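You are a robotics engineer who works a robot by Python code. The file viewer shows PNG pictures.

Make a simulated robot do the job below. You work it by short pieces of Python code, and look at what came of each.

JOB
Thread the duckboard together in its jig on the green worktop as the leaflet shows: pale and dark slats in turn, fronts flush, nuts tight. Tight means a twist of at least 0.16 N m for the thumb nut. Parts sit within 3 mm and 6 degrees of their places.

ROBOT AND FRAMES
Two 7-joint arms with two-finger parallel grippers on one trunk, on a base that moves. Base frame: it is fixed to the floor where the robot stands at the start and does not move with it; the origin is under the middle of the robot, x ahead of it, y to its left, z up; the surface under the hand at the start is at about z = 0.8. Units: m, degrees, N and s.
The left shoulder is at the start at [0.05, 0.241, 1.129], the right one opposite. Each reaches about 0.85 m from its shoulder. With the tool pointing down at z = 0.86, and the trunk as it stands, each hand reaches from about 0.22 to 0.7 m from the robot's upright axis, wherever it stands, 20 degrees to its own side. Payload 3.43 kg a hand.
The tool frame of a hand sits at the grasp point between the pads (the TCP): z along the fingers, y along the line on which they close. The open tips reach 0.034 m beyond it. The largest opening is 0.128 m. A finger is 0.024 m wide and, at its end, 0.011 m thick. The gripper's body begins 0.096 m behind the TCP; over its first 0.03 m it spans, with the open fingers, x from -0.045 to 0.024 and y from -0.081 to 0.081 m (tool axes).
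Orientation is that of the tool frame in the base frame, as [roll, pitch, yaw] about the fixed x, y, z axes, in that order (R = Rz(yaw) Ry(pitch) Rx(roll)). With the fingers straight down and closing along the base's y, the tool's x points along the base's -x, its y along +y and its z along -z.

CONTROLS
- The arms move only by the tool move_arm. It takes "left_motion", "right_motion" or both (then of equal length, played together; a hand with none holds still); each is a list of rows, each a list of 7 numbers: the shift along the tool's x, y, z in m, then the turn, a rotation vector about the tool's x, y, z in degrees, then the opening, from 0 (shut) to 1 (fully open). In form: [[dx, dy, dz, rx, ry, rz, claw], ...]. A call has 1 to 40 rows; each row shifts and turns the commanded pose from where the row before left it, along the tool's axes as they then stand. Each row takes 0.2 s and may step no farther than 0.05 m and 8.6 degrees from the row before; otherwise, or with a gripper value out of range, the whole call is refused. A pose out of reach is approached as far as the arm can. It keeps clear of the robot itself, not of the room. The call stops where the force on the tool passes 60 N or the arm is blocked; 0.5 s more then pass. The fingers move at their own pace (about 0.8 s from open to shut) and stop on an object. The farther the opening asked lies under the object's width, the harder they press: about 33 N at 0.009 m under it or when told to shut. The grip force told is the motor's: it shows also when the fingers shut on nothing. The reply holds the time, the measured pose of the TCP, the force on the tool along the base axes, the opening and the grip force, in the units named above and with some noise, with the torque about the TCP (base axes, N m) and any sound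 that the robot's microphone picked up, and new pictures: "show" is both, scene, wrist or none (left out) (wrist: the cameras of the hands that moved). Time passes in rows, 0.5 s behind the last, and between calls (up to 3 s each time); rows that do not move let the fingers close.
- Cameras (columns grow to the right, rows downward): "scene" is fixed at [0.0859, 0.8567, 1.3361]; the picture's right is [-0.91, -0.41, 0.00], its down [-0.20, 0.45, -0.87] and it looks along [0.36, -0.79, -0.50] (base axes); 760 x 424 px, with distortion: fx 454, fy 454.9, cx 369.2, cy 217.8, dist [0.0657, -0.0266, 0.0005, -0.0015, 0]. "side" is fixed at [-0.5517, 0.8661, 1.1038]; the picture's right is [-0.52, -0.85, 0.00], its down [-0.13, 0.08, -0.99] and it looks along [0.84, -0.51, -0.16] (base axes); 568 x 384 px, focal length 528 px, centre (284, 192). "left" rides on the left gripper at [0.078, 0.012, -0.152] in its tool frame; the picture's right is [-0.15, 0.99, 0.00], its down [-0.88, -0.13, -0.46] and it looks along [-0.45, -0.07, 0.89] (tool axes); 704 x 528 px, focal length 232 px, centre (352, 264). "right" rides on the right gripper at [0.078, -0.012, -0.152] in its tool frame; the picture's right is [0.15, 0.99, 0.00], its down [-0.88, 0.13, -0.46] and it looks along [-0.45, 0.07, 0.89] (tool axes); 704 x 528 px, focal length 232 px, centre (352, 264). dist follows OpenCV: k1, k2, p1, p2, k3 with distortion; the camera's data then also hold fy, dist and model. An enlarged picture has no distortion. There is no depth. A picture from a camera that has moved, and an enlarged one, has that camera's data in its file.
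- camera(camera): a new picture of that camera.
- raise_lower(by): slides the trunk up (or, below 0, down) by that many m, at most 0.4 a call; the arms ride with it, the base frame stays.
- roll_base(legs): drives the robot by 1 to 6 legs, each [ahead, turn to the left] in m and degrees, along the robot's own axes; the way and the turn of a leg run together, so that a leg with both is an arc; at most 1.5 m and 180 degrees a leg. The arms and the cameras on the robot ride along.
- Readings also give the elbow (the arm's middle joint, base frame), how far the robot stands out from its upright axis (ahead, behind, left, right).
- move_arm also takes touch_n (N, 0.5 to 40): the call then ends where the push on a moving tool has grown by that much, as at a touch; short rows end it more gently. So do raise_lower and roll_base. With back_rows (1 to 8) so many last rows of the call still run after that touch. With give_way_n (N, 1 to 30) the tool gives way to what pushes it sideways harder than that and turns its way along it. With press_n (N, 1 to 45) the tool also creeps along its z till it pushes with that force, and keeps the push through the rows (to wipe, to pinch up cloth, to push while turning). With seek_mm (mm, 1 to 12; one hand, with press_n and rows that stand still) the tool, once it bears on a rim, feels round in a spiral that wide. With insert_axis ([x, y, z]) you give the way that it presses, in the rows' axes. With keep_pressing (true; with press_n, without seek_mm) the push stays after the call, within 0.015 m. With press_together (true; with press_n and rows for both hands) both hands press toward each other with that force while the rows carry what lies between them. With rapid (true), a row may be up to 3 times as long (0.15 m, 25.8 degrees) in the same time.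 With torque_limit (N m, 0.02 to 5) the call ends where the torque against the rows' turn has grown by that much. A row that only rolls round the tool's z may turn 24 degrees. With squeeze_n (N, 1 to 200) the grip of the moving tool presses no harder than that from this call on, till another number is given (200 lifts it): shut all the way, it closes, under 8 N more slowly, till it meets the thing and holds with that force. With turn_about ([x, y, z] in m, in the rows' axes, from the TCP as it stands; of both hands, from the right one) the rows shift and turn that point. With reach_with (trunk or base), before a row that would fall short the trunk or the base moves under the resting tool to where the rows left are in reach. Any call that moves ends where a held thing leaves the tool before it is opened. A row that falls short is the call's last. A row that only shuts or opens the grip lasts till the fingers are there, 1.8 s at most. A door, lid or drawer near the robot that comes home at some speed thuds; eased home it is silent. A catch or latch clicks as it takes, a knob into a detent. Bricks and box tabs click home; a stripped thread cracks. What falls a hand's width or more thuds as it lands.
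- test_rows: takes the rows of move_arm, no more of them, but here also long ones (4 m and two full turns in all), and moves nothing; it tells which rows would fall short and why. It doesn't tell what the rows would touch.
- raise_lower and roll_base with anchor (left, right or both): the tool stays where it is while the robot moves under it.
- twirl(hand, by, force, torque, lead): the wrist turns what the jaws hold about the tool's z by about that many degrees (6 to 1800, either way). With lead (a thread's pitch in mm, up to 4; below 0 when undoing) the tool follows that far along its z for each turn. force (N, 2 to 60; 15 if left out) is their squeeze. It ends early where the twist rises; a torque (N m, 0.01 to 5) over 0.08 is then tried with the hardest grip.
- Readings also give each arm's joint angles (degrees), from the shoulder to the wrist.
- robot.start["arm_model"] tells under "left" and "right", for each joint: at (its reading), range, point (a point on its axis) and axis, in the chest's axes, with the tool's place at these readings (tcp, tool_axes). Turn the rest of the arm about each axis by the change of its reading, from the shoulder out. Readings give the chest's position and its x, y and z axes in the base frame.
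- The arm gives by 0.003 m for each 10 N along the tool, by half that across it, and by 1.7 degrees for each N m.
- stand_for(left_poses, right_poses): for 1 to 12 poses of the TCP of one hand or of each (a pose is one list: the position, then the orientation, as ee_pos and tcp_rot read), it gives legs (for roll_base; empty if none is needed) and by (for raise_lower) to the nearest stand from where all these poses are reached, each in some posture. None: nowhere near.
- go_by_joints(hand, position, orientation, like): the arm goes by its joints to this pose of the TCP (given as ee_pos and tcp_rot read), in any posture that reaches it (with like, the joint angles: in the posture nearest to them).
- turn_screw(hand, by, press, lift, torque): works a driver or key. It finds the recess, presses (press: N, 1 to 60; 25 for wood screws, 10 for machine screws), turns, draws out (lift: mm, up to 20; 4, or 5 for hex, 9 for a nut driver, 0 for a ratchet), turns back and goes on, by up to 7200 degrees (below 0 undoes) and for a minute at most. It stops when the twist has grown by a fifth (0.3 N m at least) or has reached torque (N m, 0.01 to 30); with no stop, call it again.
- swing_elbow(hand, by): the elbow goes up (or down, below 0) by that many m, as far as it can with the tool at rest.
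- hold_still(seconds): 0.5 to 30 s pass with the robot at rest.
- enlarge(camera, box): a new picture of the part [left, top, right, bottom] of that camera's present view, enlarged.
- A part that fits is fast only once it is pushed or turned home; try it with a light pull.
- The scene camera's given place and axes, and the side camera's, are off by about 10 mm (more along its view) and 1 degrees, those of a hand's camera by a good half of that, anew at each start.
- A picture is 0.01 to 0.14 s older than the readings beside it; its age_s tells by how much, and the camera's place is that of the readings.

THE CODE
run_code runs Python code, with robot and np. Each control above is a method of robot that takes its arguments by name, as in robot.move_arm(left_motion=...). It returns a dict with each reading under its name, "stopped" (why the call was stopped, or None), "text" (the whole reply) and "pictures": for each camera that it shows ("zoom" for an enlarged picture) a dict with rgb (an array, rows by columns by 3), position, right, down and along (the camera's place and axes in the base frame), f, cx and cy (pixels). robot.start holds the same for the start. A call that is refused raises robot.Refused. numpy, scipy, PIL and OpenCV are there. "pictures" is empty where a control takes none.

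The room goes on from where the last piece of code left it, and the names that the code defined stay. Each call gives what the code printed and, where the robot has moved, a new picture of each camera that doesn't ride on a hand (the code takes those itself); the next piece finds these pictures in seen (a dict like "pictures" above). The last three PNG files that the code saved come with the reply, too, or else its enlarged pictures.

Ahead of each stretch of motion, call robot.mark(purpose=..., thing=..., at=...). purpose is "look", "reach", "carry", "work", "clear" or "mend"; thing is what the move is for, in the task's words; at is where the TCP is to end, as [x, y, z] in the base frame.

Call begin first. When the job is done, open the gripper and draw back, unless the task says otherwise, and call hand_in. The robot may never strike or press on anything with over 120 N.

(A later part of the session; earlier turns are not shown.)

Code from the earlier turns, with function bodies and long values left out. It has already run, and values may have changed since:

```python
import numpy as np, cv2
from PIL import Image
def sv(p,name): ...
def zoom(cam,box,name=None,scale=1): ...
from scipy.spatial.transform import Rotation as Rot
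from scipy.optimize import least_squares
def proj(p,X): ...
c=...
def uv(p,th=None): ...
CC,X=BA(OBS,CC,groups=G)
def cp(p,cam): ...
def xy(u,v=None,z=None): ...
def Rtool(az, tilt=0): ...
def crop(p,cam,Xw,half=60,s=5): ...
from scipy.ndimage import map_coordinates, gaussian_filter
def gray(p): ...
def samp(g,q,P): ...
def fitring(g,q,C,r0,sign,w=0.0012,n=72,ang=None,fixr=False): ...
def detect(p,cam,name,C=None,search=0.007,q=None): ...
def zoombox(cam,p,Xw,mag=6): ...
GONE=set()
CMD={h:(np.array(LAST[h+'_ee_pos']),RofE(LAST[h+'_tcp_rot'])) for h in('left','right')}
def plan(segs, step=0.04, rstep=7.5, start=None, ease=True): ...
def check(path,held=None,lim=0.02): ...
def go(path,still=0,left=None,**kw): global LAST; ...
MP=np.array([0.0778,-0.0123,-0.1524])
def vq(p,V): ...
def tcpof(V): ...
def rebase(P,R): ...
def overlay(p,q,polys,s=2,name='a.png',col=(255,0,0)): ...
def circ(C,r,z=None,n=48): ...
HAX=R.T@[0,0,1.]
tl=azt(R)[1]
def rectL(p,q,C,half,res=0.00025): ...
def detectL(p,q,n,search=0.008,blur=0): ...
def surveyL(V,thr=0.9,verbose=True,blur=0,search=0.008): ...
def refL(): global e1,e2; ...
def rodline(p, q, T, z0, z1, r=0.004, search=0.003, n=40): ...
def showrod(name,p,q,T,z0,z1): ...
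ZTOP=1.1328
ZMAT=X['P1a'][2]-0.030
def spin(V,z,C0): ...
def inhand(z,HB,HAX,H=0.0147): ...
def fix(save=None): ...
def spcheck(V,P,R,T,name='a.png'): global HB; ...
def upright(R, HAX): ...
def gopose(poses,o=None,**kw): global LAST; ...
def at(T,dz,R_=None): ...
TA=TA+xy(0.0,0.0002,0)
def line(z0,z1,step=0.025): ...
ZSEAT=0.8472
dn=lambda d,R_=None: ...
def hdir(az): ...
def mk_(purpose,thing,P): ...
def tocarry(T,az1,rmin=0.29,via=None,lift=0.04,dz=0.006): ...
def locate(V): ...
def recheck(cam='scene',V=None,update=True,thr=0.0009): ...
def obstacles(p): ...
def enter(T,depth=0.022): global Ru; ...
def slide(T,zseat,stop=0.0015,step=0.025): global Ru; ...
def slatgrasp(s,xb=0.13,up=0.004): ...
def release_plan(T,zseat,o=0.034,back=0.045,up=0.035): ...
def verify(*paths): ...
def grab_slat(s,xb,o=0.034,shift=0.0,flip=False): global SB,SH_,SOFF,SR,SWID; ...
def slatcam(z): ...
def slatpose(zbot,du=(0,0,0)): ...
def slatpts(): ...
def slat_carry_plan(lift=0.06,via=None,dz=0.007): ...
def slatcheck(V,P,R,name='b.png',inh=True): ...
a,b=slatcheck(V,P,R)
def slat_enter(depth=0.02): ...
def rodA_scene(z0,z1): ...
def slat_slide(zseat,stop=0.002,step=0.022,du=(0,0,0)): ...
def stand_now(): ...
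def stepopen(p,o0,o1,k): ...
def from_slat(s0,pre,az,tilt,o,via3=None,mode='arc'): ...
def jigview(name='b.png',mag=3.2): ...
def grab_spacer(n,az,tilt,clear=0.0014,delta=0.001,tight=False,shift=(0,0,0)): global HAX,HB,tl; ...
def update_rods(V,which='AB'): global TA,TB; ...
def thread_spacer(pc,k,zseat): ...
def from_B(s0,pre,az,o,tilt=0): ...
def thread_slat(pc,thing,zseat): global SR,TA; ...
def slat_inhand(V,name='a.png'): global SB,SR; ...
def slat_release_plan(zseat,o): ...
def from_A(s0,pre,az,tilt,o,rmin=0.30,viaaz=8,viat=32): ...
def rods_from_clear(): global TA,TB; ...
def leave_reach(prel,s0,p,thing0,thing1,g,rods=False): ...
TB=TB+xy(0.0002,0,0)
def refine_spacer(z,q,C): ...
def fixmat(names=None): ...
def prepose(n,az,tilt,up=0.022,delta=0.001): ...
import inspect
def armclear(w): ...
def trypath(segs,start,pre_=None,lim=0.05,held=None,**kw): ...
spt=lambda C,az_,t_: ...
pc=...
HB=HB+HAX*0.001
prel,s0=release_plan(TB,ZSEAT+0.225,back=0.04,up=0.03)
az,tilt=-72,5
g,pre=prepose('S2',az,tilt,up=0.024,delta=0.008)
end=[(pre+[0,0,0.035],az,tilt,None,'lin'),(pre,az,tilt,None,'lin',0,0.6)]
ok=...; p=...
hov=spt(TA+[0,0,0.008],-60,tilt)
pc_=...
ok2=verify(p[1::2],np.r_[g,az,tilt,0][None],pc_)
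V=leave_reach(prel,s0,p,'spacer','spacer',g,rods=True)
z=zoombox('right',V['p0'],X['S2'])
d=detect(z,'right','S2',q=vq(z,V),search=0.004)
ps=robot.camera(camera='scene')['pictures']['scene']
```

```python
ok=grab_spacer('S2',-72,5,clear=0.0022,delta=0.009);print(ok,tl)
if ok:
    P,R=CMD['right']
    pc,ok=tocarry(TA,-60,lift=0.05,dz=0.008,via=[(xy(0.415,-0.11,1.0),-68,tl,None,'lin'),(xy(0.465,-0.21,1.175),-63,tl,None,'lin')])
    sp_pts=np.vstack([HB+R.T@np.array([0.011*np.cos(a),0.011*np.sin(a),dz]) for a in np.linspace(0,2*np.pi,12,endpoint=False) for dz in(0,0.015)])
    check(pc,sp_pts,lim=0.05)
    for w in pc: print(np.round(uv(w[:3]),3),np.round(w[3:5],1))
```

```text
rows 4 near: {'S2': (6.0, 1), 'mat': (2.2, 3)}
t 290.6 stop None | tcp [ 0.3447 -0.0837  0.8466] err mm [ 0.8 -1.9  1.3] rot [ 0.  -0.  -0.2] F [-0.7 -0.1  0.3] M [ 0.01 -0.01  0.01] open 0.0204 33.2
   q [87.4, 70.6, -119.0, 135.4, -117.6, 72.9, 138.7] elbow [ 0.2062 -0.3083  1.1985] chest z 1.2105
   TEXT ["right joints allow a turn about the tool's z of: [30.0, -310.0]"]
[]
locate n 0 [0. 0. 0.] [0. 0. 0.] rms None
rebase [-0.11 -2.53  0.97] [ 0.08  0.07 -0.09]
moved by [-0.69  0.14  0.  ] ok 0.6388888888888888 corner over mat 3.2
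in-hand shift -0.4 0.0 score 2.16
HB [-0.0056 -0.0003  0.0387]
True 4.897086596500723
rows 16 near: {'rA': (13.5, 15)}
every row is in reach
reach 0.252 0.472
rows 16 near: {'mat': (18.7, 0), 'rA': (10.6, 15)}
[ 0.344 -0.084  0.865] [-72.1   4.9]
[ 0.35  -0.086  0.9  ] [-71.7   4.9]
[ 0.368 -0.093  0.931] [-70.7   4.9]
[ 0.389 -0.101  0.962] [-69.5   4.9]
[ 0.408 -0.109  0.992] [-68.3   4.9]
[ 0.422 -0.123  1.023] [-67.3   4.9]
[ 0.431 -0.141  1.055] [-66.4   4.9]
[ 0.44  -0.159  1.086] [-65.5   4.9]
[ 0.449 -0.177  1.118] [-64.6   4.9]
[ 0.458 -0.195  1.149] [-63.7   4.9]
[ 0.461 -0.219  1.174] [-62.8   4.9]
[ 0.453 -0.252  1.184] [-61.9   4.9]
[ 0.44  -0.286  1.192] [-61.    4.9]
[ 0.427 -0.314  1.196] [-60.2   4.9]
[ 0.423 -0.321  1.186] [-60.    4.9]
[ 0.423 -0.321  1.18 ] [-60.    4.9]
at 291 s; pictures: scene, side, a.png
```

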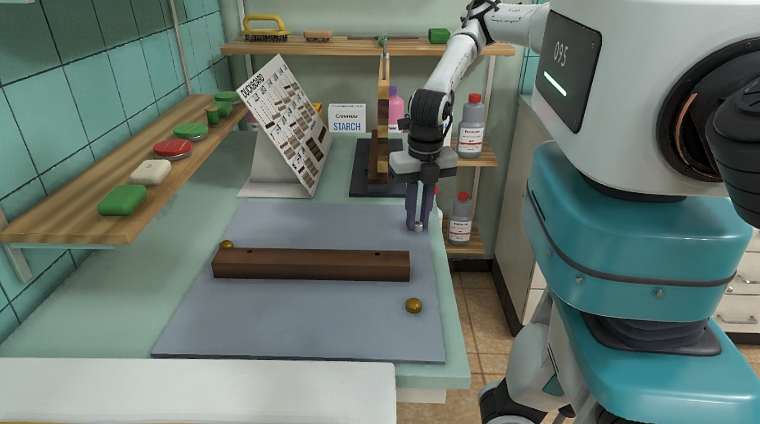

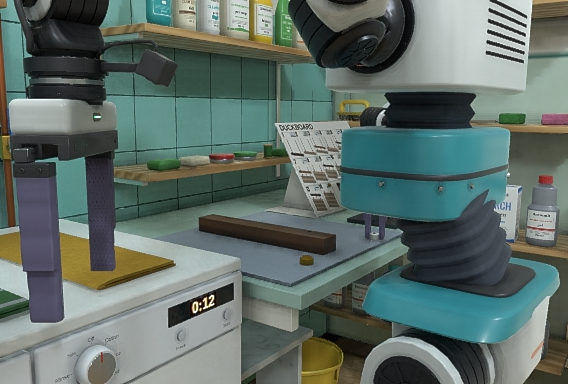

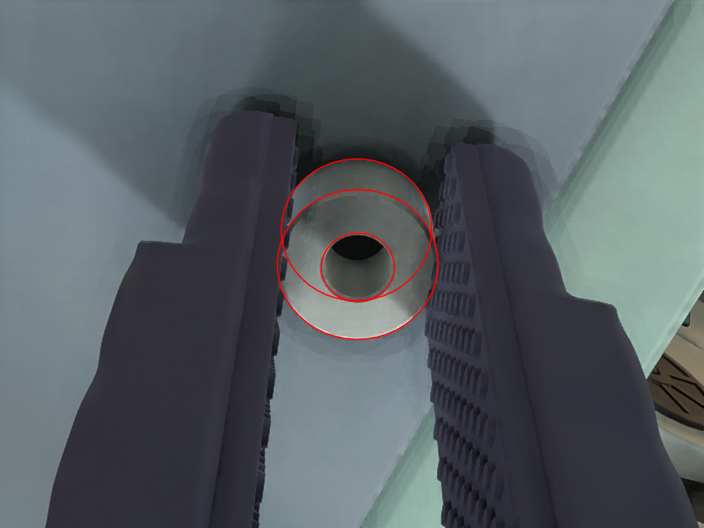

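```python
ray=(HB-MP)/np.linalg.norm(HB-MP);HB=HB-ray*0.0005
print(thread_spacer(pc,0,ZSEAT+0.225))
```

```text
t 294.2 stop None | tcp [ 0.4241 -0.3193  1.181 ] err mm [0.9 1.7 1.1] rot [-0.16 -0.32 -0.18] F [-0.1  0.4  0. ] M [-0.05 -0.01 -0.01] open 0.0204 33.8
   q [144.7, 76.7, -117.4, 88.7, -83.8, 114.2, 65.6] elbow [ 0.1469 -0.3147  1.2823] chest z 1.2122
   TEXT ["right joints allow a turn about the tool's z of: [100.0, -230.0]"]
locate n 11 [0.27 1.04 0.11] [-0.02  -0.066 -0.008] rms 0.36
rebase [1.58 3.09 0.69] [-0.23 -0.29 -0.05]
A scene 1.0922 1.112 off 0.05 dir [ 1.     -0.0008  0.    ] w 8.02 q 10.4
rods shift [ 0.05  0.   -0.  ] [ 0.4224 -0.319   1.1328] [ 0.4207 -0.559   1.1328]
in-hand shift -0.1 0.0 score 2.18
spacer - tip mm [1.88 2.73 9.15] axis [-0.33  0.21]
rod 1.0 1.08 off -0.26 dir [-0.7333 -0.6799  0.    ] w 7.8 q 2.4
t 296.1 stop None | tcp [ 0.4231 -0.3219  1.1494] err mm [-0.  -1.1 -0. ] rot [0.23 0.2  0.04] F [-0.6  2.7  0.1] M [ 0.11 -0.02  0.01] open 0.0204 33.0
   q [142.0, 79.9, -117.9, 91.5, -85.2, 111.5, 65.6] elbow [ 0.1408 -0.3204  1.2604] chest z 1.2121
   TEXT ["right joints allow a turn about the tool's z of: [100.0, -230.0]"]
locate n 11 [ 1.18 -0.54  0.62] [-0.038 -0.139 -0.114] rms 0.48
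rebase [-0.19 -0.27 -0.39] [0.18 0.11 0.08]
in-hand shift -0.1 0.0 score 2.03
spacer - tip mm [ -0.21  -0.24 -22.38] axis [ 0.11 -0.18]
rod 1.0 1.08 off -0.1 dir [-0.764  -0.6453  0.    ] w 7.92 q 2.9
rows 3 near: {'rA': (6.7, 0), 'stack': (4.2, 2)}
t 297.2 stop None | tcp [ 0.422  -0.3223  1.1127] err mm [-1.  -1.6  0.4] rot [ 0.14  0.15 -0.15] F [0.  2.2 0.9] M [0.06 0.02 0.04] open 0.0203 33.0
   q [138.7, 83.0, -118.7, 95.0, -87.2, 107.4, 66.3] elbow [ 0.1283 -0.3247  1.2478] chest z 1.2122
   TEXT ["right joints allow a turn about the tool's z of: [100.0, -230.0]"]
locate n 10 [1.59 0.85 0.94] [-0.059 -0.03  -0.034] rms 0.47
rebase [-0.19 -0.37  0.78] [ 0.13  0.04 -0.02]
in-hand shift 0.0 0.0 score 2.08
spacer - tip mm [-0.22 -0.28  2.29] axis [ 0.04 -0.13]
rod 1.0 1.08 off -2.49 dir [-0.7651 -0.6439  0.    ] w 7.9 q 1.6
gap 0.002288506566563875
True
at 297 s; pictures: scene, side, a.png, b.png
```

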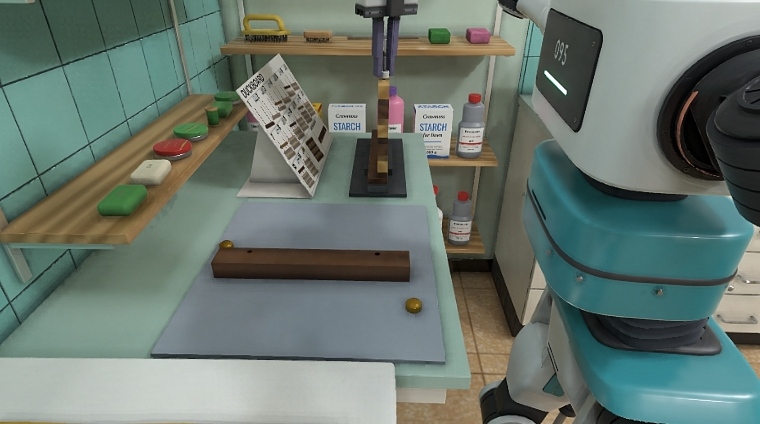

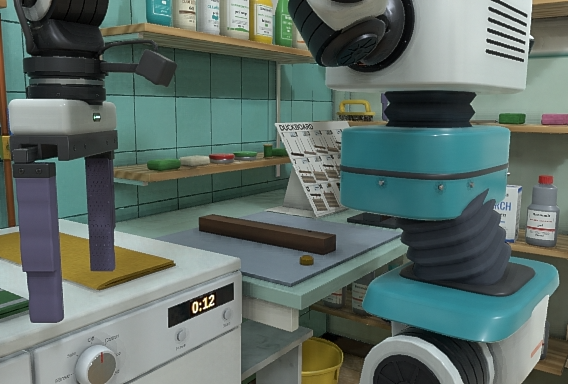

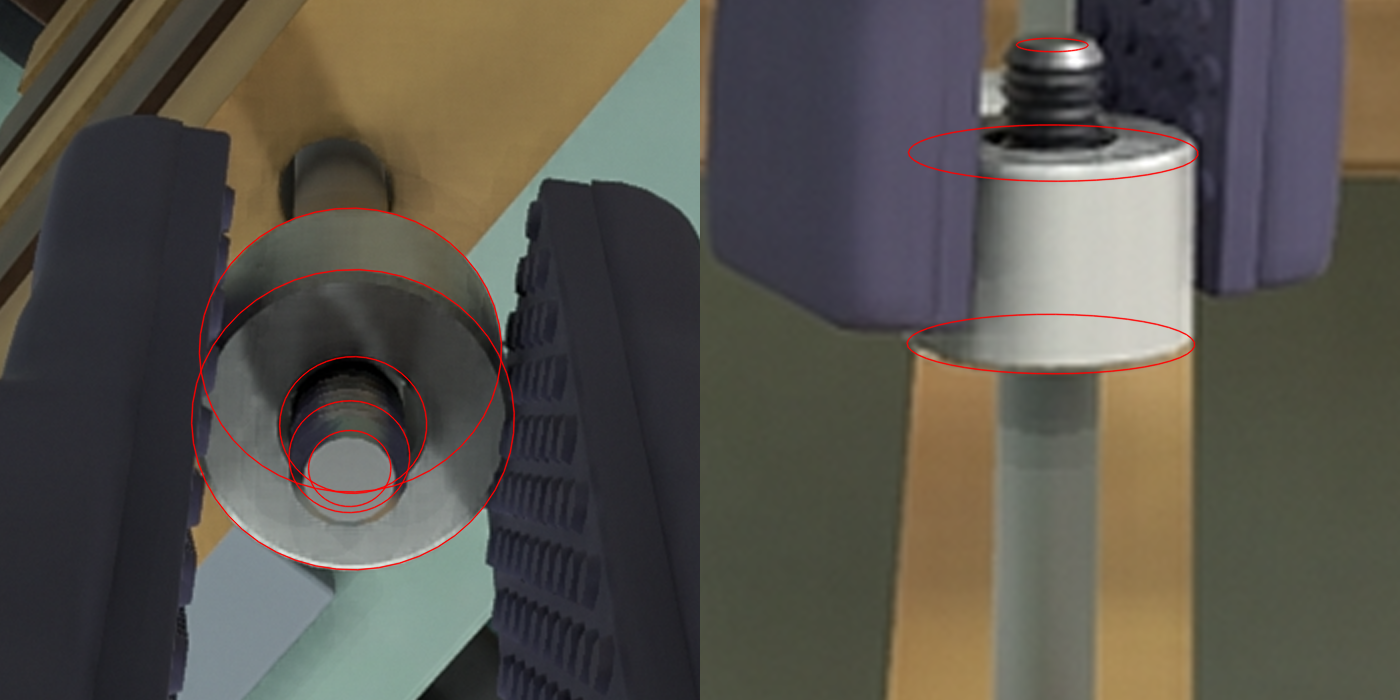

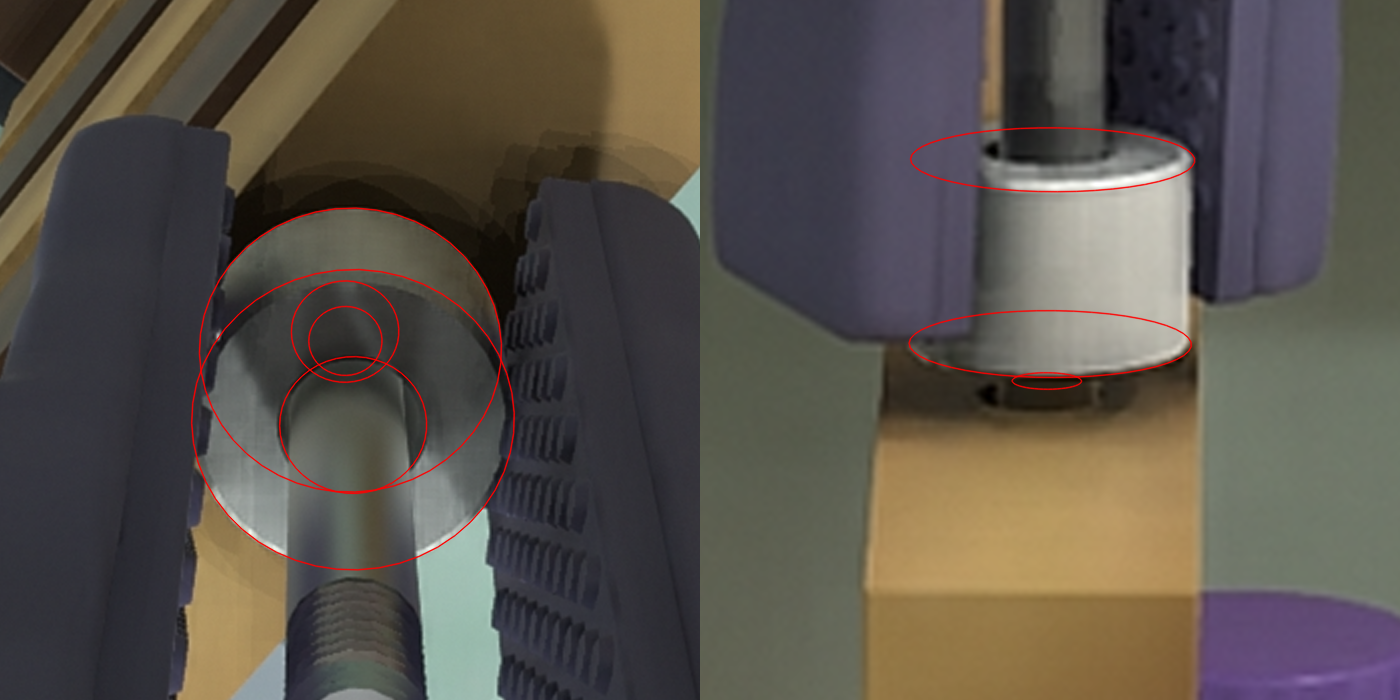

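```python
pr=robot.camera(camera='right')['pictures']['right'];sv(pr,'a.png')
pside=robot.camera(camera='side')['pictures']['side']
z1=zoombox('right',pr,xy(0.615,-0.36,0.845),4);z2=zoombox('right',pr,xy(0.615,-0.53,0.845),4)
Image.fromarray(np.hstack([np.rot90(z1['rgb'],-1),np.rot90(z2['rgb'],-1)]).astype(np.uint8)).save('b.png')
ps=robot.camera(camera='scene')['pictures']['scene']
a=zoombox('scene',ps,X['N1']);b=zoombox('scene',ps,X['N2']);c=zoombox('side',pside,X['N1'])
def crop(z,cam,C,s=3,h=110):
    u,v=proj(cp(z,cam),C).astype(int);im=np.asarray(z['rgb']).astype(np.uint8)[max(v-h,0):v+h,max(u-h,0):u+h];im=cv2.resize(im,None,fx=s,fy=s,interpolation=cv2.INTER_CUBIC);o=np.zeros((2*h*s,2*h*s,3),np.uint8);o[:im.shape[0],:im.shape[1]]=im;return o
Image.fromarray(np.hstack([crop(a,'scene',X['N1'],3,80),crop(b,'scene',X['N2'],3,80),crop(c,'side',X['N1'],3,80)])).save('c.png')
```

```text
Traceback (most recent call last):
  File "code107", line 4, in <module>
    Image.fromarray(np.hstack([np.rot90(z1['rgb'],-1),np.rot90(z2['rgb'],-1)]).astype(np.uint8)).save('b.png')
                                                               ~~^^^^^^^
TypeError: 'NoneType' object is not subscriptable
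at 297 s; pictures: a.png
```

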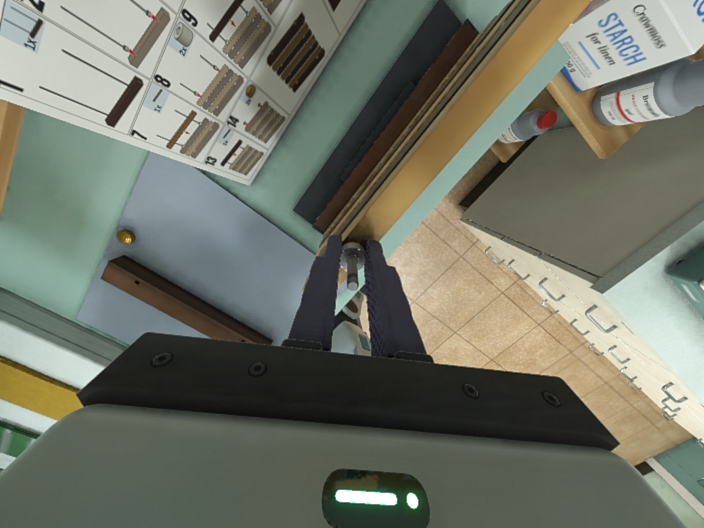

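```python
z1=zoom('right',[190,70,330,185]);z2=zoom('right',[240,5,380,110])
Image.fromarray(np.hstack([np.rot90(z1['rgb'],-1)[:640],np.rot90(z2['rgb'],-1)[:640]]).astype(np.uint8)).save('b.png')
ps=robot.camera(camera='scene')['pictures']['scene']
a=zoombox('scene',ps,X['N1']);b=zoombox('scene',ps,X['N2']);c=zoombox('side',pside,X['N1'])
def crop(z,cam,C,s=3,h=110):
    u,v=proj(cp(z,cam),C).astype(int);im=np.asarray(z['rgb']).astype(np.uint8)[max(v-h,0):v+h,max(u-h,0):u+h];im=cv2.resize(im,None,fx=s,fy=s,interpolation=cv2.INTER_CUBIC);o=np.zeros((2*h*s,2*h*s,3),np.uint8);o[:im.shape[0],:im.shape[1]]=im;return o
Image.fromarray(np.hstack([crop(a,'scene',X['N1'],3,80),crop(b,'scene',X['N2'],3,80),crop(c,'side',X['N1'],3,80)])).save('c.png')
```

```text
at 297 s; pictures: b.png, c.png
```

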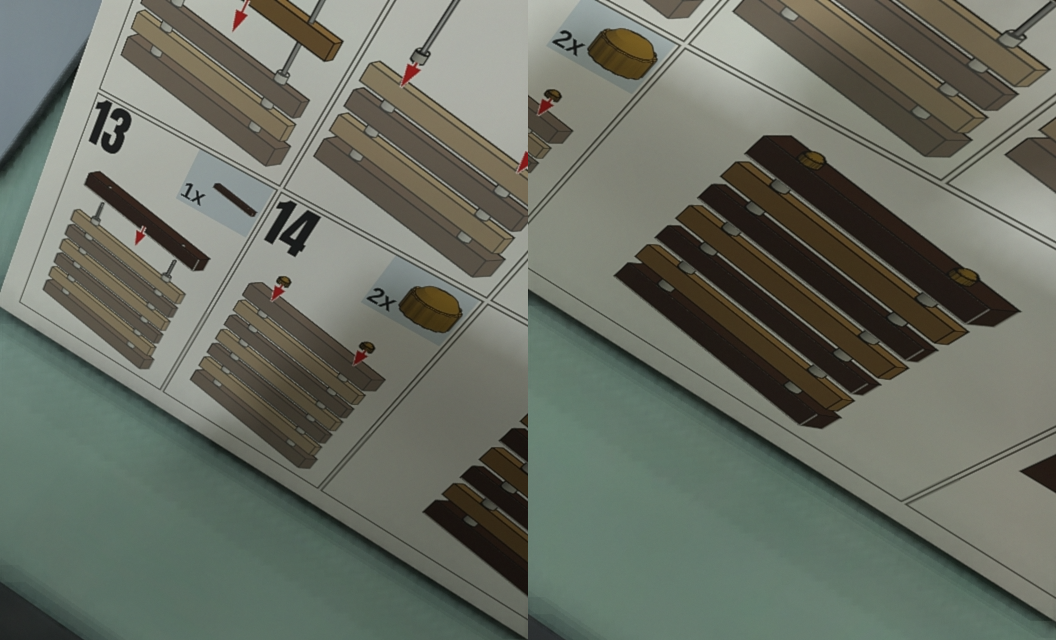

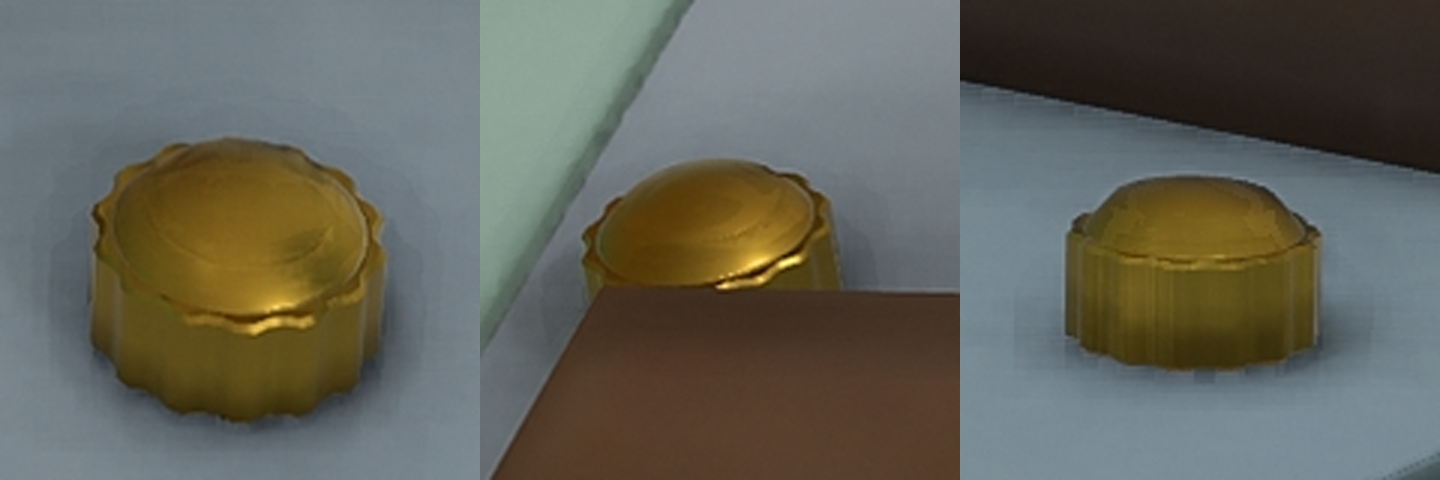

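```python
prel,s0=release_plan(TA,ZSEAT+0.2243,back=0.045,up=0.03)
check(prel,lim=0.03)
XB=0.124
g,azs=slatgrasp('W',XB);pre=g+[0,0,0.044];print(uv(g),azs)
p,ok=trypath([(xy(0.445,-0.19,1.115),-48,3,None,'lin'),(pre+xy(-0.008,-0.025,0.055),azs-3,0,None,'lin'),(pre+[0,0,0.018],azs,0,None,'lin'),(pre,azs,0,None,'lin',0,0.6)],s0,prel)
p=stepopen(p,s0[3],0.066,3);check(p,lim=0.05)
for w in np.vstack([prel,p]): print(np.round(uv(w[:3]),3),np.round(w[3:6],3))
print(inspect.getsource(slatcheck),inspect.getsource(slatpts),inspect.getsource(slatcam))
```

```text
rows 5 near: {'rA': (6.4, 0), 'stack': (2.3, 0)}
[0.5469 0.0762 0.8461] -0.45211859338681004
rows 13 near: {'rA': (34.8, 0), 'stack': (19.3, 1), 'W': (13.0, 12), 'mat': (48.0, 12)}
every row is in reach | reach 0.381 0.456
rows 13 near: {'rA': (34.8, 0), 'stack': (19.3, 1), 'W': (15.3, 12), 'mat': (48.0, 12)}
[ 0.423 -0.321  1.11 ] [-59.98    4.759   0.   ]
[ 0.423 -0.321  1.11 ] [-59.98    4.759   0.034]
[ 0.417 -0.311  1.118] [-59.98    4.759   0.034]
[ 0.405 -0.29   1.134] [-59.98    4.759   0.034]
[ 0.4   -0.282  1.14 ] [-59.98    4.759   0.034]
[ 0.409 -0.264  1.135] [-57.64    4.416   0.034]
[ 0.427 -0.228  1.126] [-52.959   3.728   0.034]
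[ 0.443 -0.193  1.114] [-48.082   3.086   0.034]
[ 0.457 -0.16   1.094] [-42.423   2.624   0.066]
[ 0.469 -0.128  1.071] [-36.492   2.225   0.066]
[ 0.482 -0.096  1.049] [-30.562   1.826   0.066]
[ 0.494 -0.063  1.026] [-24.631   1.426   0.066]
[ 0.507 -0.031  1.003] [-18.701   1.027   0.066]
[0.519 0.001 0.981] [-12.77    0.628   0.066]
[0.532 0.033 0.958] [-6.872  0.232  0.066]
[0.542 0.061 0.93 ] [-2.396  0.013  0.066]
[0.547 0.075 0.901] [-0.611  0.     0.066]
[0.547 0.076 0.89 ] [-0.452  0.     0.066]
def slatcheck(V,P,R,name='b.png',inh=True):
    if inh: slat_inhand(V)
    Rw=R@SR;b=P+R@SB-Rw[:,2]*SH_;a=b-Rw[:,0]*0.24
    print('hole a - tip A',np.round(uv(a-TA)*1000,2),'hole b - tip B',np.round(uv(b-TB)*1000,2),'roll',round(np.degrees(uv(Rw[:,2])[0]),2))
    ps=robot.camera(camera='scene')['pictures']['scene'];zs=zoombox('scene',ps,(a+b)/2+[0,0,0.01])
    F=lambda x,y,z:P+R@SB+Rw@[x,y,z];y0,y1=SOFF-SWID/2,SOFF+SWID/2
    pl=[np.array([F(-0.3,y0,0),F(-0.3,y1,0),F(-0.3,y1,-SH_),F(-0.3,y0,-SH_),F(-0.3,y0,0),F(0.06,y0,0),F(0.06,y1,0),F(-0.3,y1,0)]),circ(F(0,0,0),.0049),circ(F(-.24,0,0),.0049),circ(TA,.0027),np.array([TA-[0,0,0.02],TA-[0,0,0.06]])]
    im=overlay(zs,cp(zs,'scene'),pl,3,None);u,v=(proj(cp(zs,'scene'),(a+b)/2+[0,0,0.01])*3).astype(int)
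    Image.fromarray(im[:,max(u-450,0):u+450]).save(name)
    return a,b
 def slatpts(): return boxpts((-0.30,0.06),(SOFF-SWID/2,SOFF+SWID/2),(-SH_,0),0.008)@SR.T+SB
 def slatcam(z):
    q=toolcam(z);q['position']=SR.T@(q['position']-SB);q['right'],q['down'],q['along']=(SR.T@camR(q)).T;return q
at 297 s; pictures: scene, side
```

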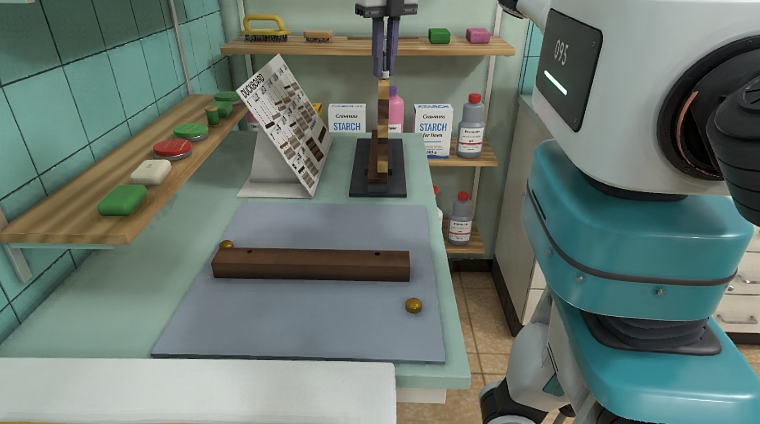

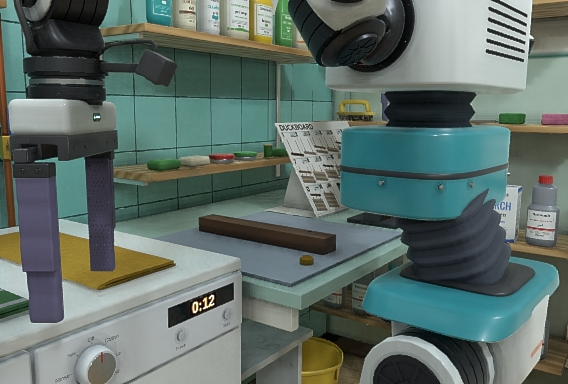

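```python
p,ok=trypath([(xy(0.45,-0.19,1.125),-48,3,None,'lin'),(pre+xy(-0.008,-0.025,0.055),azs-3,0,None,'lin'),(pre+[0,0,0.018],azs,0,None,'lin'),(pre,azs,0,None,'lin',0,0.6)],s0,prel)
p=stepopen(p,s0[3],0.066,3)
V=leave_reach(prel,s0,p,'spacer','wide dark slat',g,rods=True)
ps=robot.camera(camera='scene')['pictures']['scene'];sv(zoombox('scene',ps,np.r_[TA[:2],1.09],5),'c.png')
```

```text
rows 13 near: {'rA': (34.3, 0), 'stack': (25.1, 1), 'W': (13.0, 12), 'mat': (48.0, 12)}
every row is in reach | reach 0.386 0.456
rows 13 near: {'rA': (34.3, 0), 'stack': (25.1, 1), 'W': (15.3, 12)}
every row is in reach | reach 0.386 0.456
t 298.8 stop None | tcp [ 0.3997 -0.2828  1.141 ] err mm [-0.6 -0.7  0.6] rot [-0.29 -0.17  0.08] F [-1.1 -1.1  0.9] M [-0.   -0.01  0.01] open 0.0342 0.1
   q [141.5, 84.0, -114.5, 103.3, -83.7, 113.6, 74.5] elbow [ 0.1231 -0.3253  1.2468] chest z 1.2121
   TEXT ["right joints allow a turn about the tool's z of: [90.0, -240.0]"]
locate n 8 [0.86 0.69 0.51] [-0.134 -0.087  0.018] rms 0.43
A scene 1.0922 1.112 off -0.09 dir [ 1.     -0.0008  0.    ] w 7.54 q 1.6
A hand 1.0972 1.118 off -0.26 dir [-0.5454 -0.8382  0.    ] w 7.96 q 6.5
rods shift [0.13 0.   0.21] [ 0.4225 -0.3188  1.1328] [ 0.4207 -0.5588  1.1328]
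t 301.8 stop None | tcp [0.5476 0.0743 0.8874] err mm [ 0.6 -1.9 -2.7] rot [-0.5   0.21 -0.25] F [0.9 0.3 0.4] M [-0.02 -0.    0.  ] open 0.0661 0.2
   q [98.0, 24.5, -117.9, 90.5, -82.3, 66.1, 59.2] elbow [ 0.3858 -0.1499  1.2448] chest z 1.2134
   TEXT ["right joints allow a turn about the tool's z of: [120.0, -230.0]"]
['Wa']
locate n 1 [ 0.45  0.46 -0.52] [ 0.005 -0.017 -0.01 ] rms 0.07
rebase [ 0.85 -2.52 -3.86] [-0.46  0.13 -0.24]
at 302 s; pictures: scene, side, b.png, c.png
```

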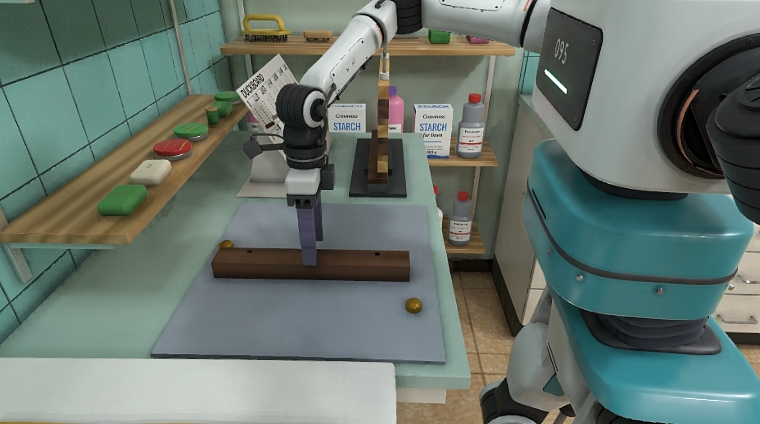

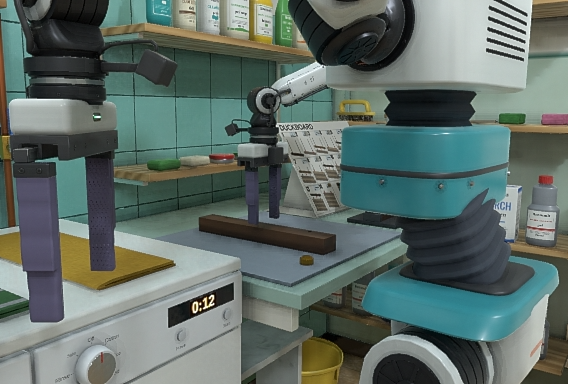

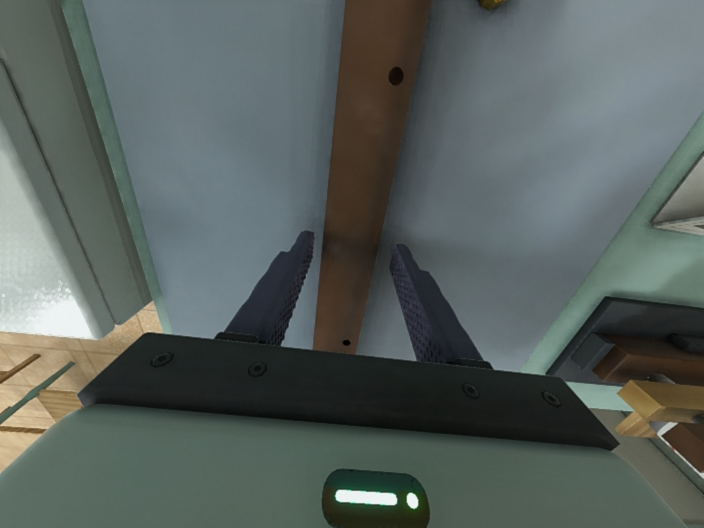

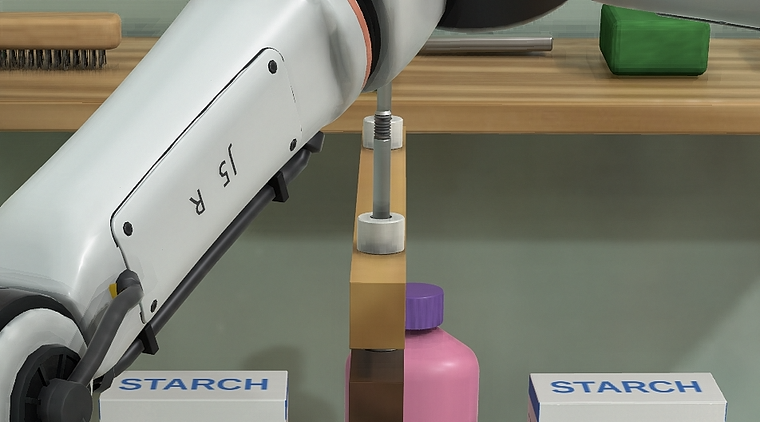

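```python
z=zoombox('right',V['p0'],X['Wb']);d=detect(z,'right','Wb',search=0.005);print(d['sc'],d['ok'],d['r'])
if d['ok']>0.7:
    V['obs'].append((z,*proj(d['q'],d['C']),'Wb'));P,R=locate(V);rebase(P,R)
grab_slat('W',XB,o=0.066)
zz=slatpose(ZTOP+0.03)[0][2]
pc,ok=slat_carry_plan(lift=0.06,dz=0.012,via=[(xy(0.505,-0.13,zz),-35,0,None,'lin')])
for w in pc: print(np.round(uv(w[:3]),3),np.round(w[3:5],1))
```

```text
0.9255437254905701 0.7222222222222222 0.004589487670363334
locate n 2 [1.14 0.57 0.14] [ 0.004 -0.015  0.007] rms 0.04
rebase [0.69 0.12 0.66] [-0.    0.    0.02]
t 303.9 stop None | tcp [0.5458 0.0768 0.8463] err mm [-1.2  0.6  0.2] rot [ 0.1  -0.    0.15] F [-0.1  0.4 -0.7] M [-0.1  -0.01  0.  ] open 0.0497 32.7
   q [93.5, 23.4, -119.3, 88.6, -85.7, 62.0, 59.6] elbow [ 0.3919 -0.1415  1.2227] chest z 1.2133
   TEXT ["right joints allow a turn about the tool's z of: [110.0, -230.0]"]
[]
locate n 0 [0. 0. 0.] [0. 0. 0.] rms None
rebase [-3.62 -0.04  0.13] [ 0.18 -0.07  0.15]
hole b moved [-2.58  0.07  0.  ] 0.875 0.004782915428749624
hole in hand shift [0.05 0.04 0.  ] r 4.79 ok 0.875
L edge y -0.03 yaw -0.055 inl 0.88
R edge y 0.09 yaw -0.05 inl 0.97
SB [0.1251 0.0127 0.0042] tilt/yaw in hand [-0.18 -0.07  0.2 ]
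rows 22 near: {'N2': (32.9, 0), 'mat': (19.3, 0), 'rA': (12.1, 21), 'rB': (12.1, 21)}
every row is in reach | reach 0.423 0.571
[0.543 0.076 0.866] [-0.3  0. ]
[0.543 0.072 0.903] [-0.9  0. ]
[0.539 0.055 0.937] [-3.9 -0. ]
[0.535 0.033 0.968] [-7.6 -0. ]
[0.531 0.011 1.   ] [-11.3  -0. ]
[ 0.527 -0.011  1.032] [-15.  -0.]
[ 0.523 -0.033  1.063] [-18.7  -0. ]
[ 0.519 -0.056  1.095] [-22.5  -0. ]
[ 0.515 -0.078  1.127] [-26.2  -0. ]
[ 0.511 -0.1    1.159] [-29.9  -0. ]
[ 0.506 -0.122  1.189] [-33.8   0. ]
[ 0.5   -0.152  1.202] [-39.   0.]
[ 0.492 -0.187  1.202] [-45.3   0. ]
[ 0.484 -0.221  1.203] [-51.6   0. ]
[ 0.475 -0.256  1.203] [-57.9   0. ]
[ 0.467 -0.291  1.203] [-64.2   0. ]
[ 0.459 -0.326  1.203] [-70.6   0. ]
[ 0.451 -0.36   1.203] [-76.9   0.1]
[ 0.443 -0.395  1.204] [-83.2   0.1]
[ 0.436 -0.425  1.202] [-88.7   0.1]
[ 0.434 -0.434  1.19 ] [-90.2   0.1]
[ 0.434 -0.434  1.184] [-90.2   0.1]
at 304 s; pictures: scene, side, a.png
```

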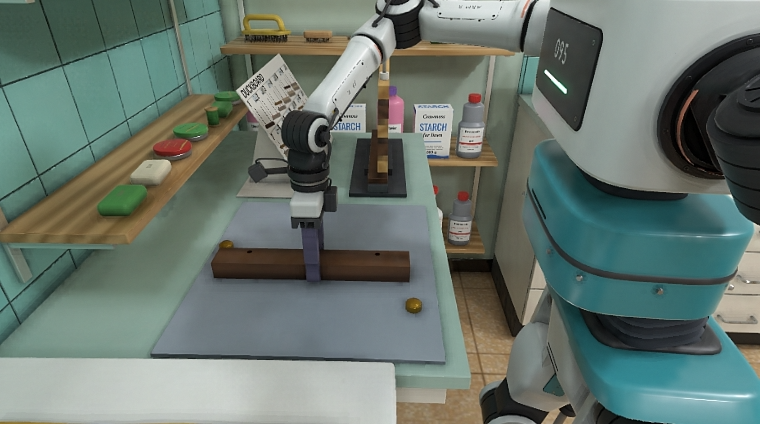

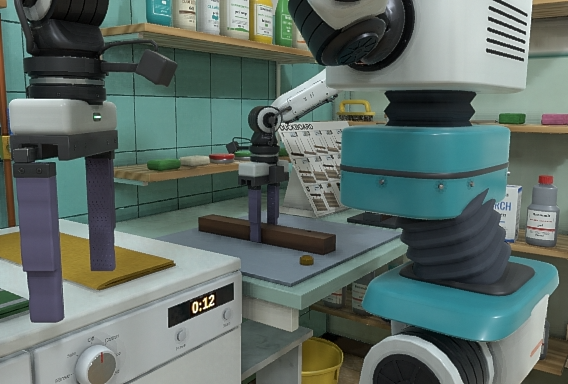

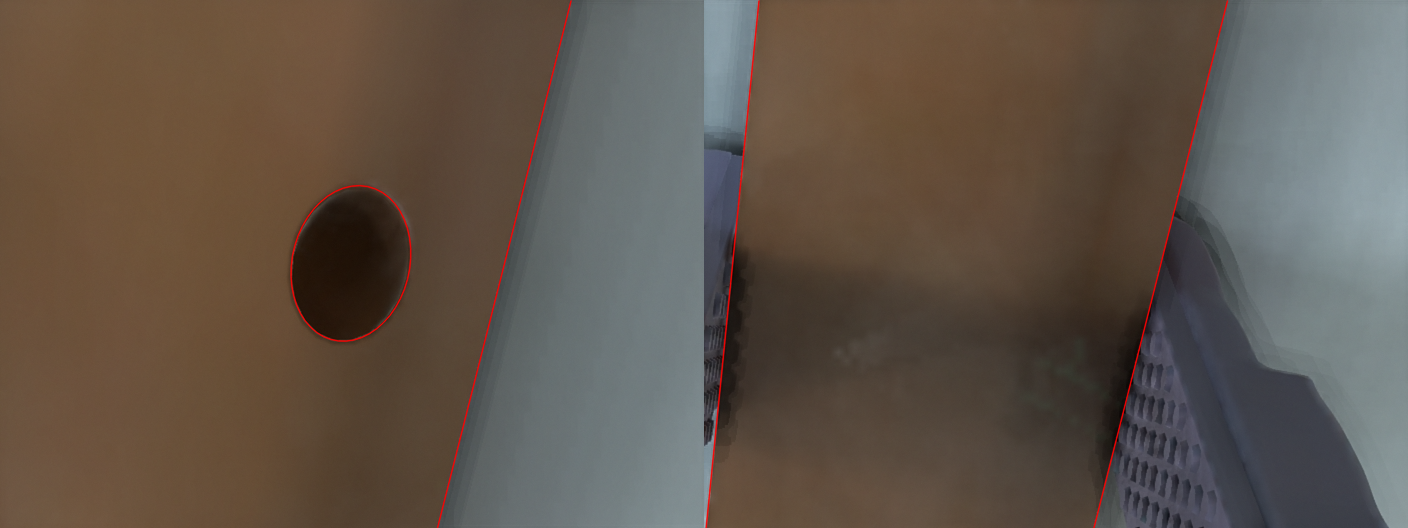

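```python
def slat_inhand3(V,upd=True,w=0.003):
    global SB,SR
    p0=V['p0'];P,R=tcpof(V)
    z=zoombox('right',p0,P+R@SB);q=slatcam(z);g_=gaussian_filter(gray(z),0.7)
    C,r,ok,s_=fitring(g_,q,np.zeros(3),0.0049,+1,w=0.003)
    zs=[z]+[zoombox('right',p0,P+R@(SB+SR@[x,y,0])) for x,y in((0.02,0.0125),(0,0.03),(-0.055,0),(-0.055,0.03),(-0.10,0),(-0.10,0.03))]
    E=[]
    for y0 in(SOFF+SWID/2,SOFF-SWID/2):
        for zz in zs:
            if zz is None: continue
            qq=slatcam(zz);xs=np.arange(-0.105,0.03,0.002);ys=y0+np.arange(-w,w,0.00002)
            Pp=np.stack(list(np.meshgrid(xs,ys,indexing='ij'))+[np.zeros((len(xs),len(ys)))],-1);ww=proj(qq,Pp)
            k=((ww[...,0]>3)&(ww[...,0]<701)&(ww[...,1]>3)&(ww[...,1]<525)).all(1)
            if k.sum()==0: continue
            gg=np.sqrt(sum(gaussian_filter(samp(zz['rgb'][...,c].astype(np.float32),qq,Pp[k]),(0,5),order=(0,1),mode='nearest')**2 for c in range(3)))
            E+=[(x,y,0,y0) for x,y in zip(xs[k],ys[gg.argmax(1)])]
    E=np.array(E);O=q['position'];c0=np.array([-0.12,0,0])
    def T(x): Rm=Rot.from_rotvec([0,x[3],x[4]]).as_matrix();return Rm,c0+x[:3]-Rm@c0
    def back(x,Q):
        Rm,t=T(x);o=Rm.T@(O-t);d=(Q-O)@Rm;return o+d*(-o[2]/d[:,2:3])
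    def res(x):
        e=(back(x,E[:,:3])[:,1]-E[:,3])*1000;h=back(x,C[None])[0,:2]*1000
        return np.r_[e,h*(3 if ok>0.6 else 0.01),x[0]*30]
    f=least_squares(res,np.zeros(5),x_scale=[.001]*3+[.01]*2,loss='soft_l1',f_scale=0.1);f=least_squares(res,f.x,x_scale=[.001]*3+[.01]*2,loss='cauchy',f_scale=0.06)
    e=f.fun[:len(E)];L=E[:,3]>SOFF
    print('in hand: shift',np.round(f.x[:3]*1000,2),'pitch,yaw',np.round(np.degrees(f.x[3:]),2),'inl L/R',round(np.mean(abs(e[L])<0.1),2),round(np.mean(abs(e[~L])<0.1),2),L.sum(),(~L).sum(),'hole ok',round(ok,2),round(r*1000,2))
    if upd:
        Rm,t=T(f.x);SB=SB+SR@t;SR=SR@Rm
    return f.x
V=dict(cam='right',p0=robot.camera(camera='right')['pictures']['right'],obs=[])
x_rest=slat_inhand3(V,upd=False)
GONE.discard('W');recheck(update=False);GONE.add('W')
```

```text
in hand: shift [ 0.08 -0.04 -0.34] pitch,yaw [-0.03  0.01] inl L/R 0.97 1.0 67 61 hole ok 0.85 4.8
{'Wa': [-0.1, 0.9], 'Wb': [0.0, 0.6]}
at 304 s; pictures: 2548_zoom.png, 2550_zoom.png, 2551_zoom.png
```

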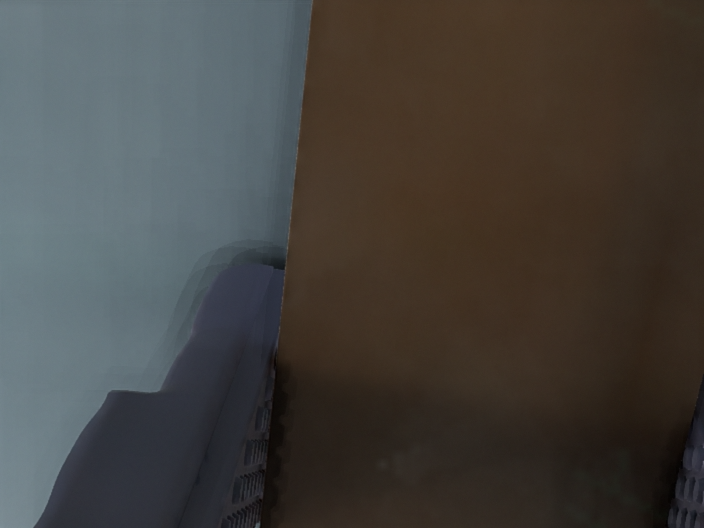

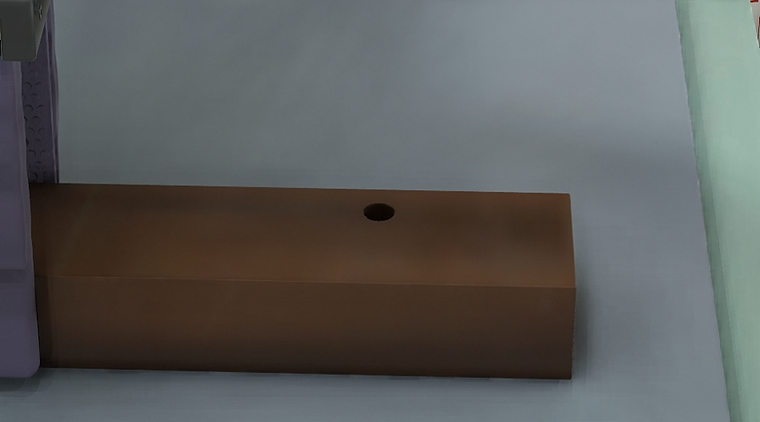

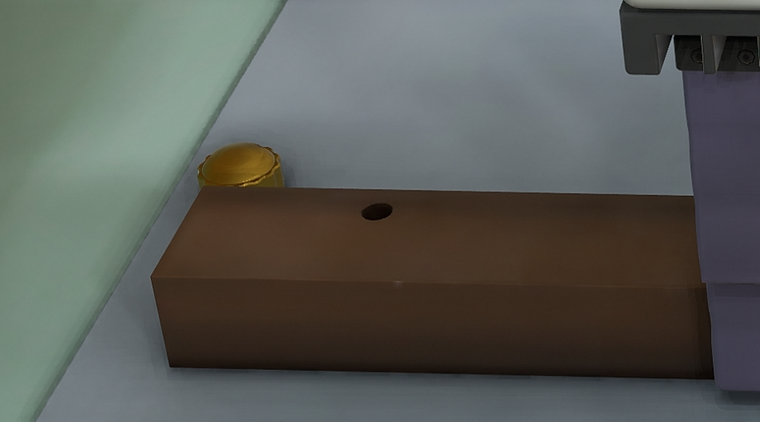

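```python
P,R=CMD['right'];rebase(P+xy(0.00258,0.0006,0),R)
pc,ok=slat_carry_plan(lift=0.06,dz=0.012,via=[(xy(0.505,-0.13,zz),-35,0,None,'lin')]);assert ok
mk_('carry','wide dark slat',slatpose(ZSEAT+0.24)[0])
r=go(pc,still=1)
e=Rot.from_matrix(SR@np.diag([1,-1,-1])).as_euler('xyz',degrees=True)
cen=SB+SR@[-0.12,0.0125,-0.0175];SRn=Rot.from_euler('xyz',[0,e[1],e[2]],degrees=True).as_matrix()@np.diag([1,-1,-1]);SB=cen-SRn@[-0.12,0.0125,-0.0175];SR=SRn
V,P,R=fix();rebase(P,R)
rodA_scene(1.095,1.115)
slat_inhand3(V)
a,b=slatcheck(V,P,R);sv(V['p0'],'c.png')
```

```text
rebase [2.58 0.6  0.  ] [0. 0. 0.]
rows 22 near: {'N2': (33.1, 0), 'mat': (19.3, 0), 'rA': (12.1, 21), 'rB': (12.1, 21)}
every row is in reach | reach 0.425 0.571
t 309.3 stop None | tcp [ 0.4326 -0.4337  1.1853] err mm [-1.2  0.   1.4] rot [-0.03 -0.1   0.03] F [-0.6 -0.3 -4.5] M [0.   0.01 0.03] open 0.0497 32.9
   q [138.1, 66.8, -120.5, 50.4, -85.9, 112.2, 65.6] elbow [ 0.1895 -0.298   1.3039] chest z 1.2112
   TEXT ["right joints allow a turn about the tool's z of: [100.0, -230.0]"]
locate n 16 [ 0.93 -0.96  1.04] [ 0.016 -0.125  0.008] rms 0.63
rebase [-1.52 -0.18  0.96] [ 0.04 -0.15  0.07]
A scene 1.095 1.115 off -0.24 dir [ 1.     -0.0006  0.    ] w 8.08 q 9.8
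in hand: shift [-0.04  0.17  0.28] pitch,yaw [ 0.21 -0.05] inl L/R 0.87 0.98 71 59 hole ok 0.92 4.95
hole in hand shift [ 0.03 -0.27  0.  ] r 4.96 ok 0.9444444444444444
L edge y 0.17 yaw 0.117 inl 0.88
R edge y 0.01 yaw 0.009 inl 0.93
SB [0.125  0.0129 0.0044] tilt/yaw in hand [-0.   -0.28  0.22]
hole a - tip A [-1.77 -0.03 13.73] hole b - tip B [-1.54 -0.02 12.67] roll -0.15
at 309 s; pictures: scene, side, a.png, b.png, c.png
```

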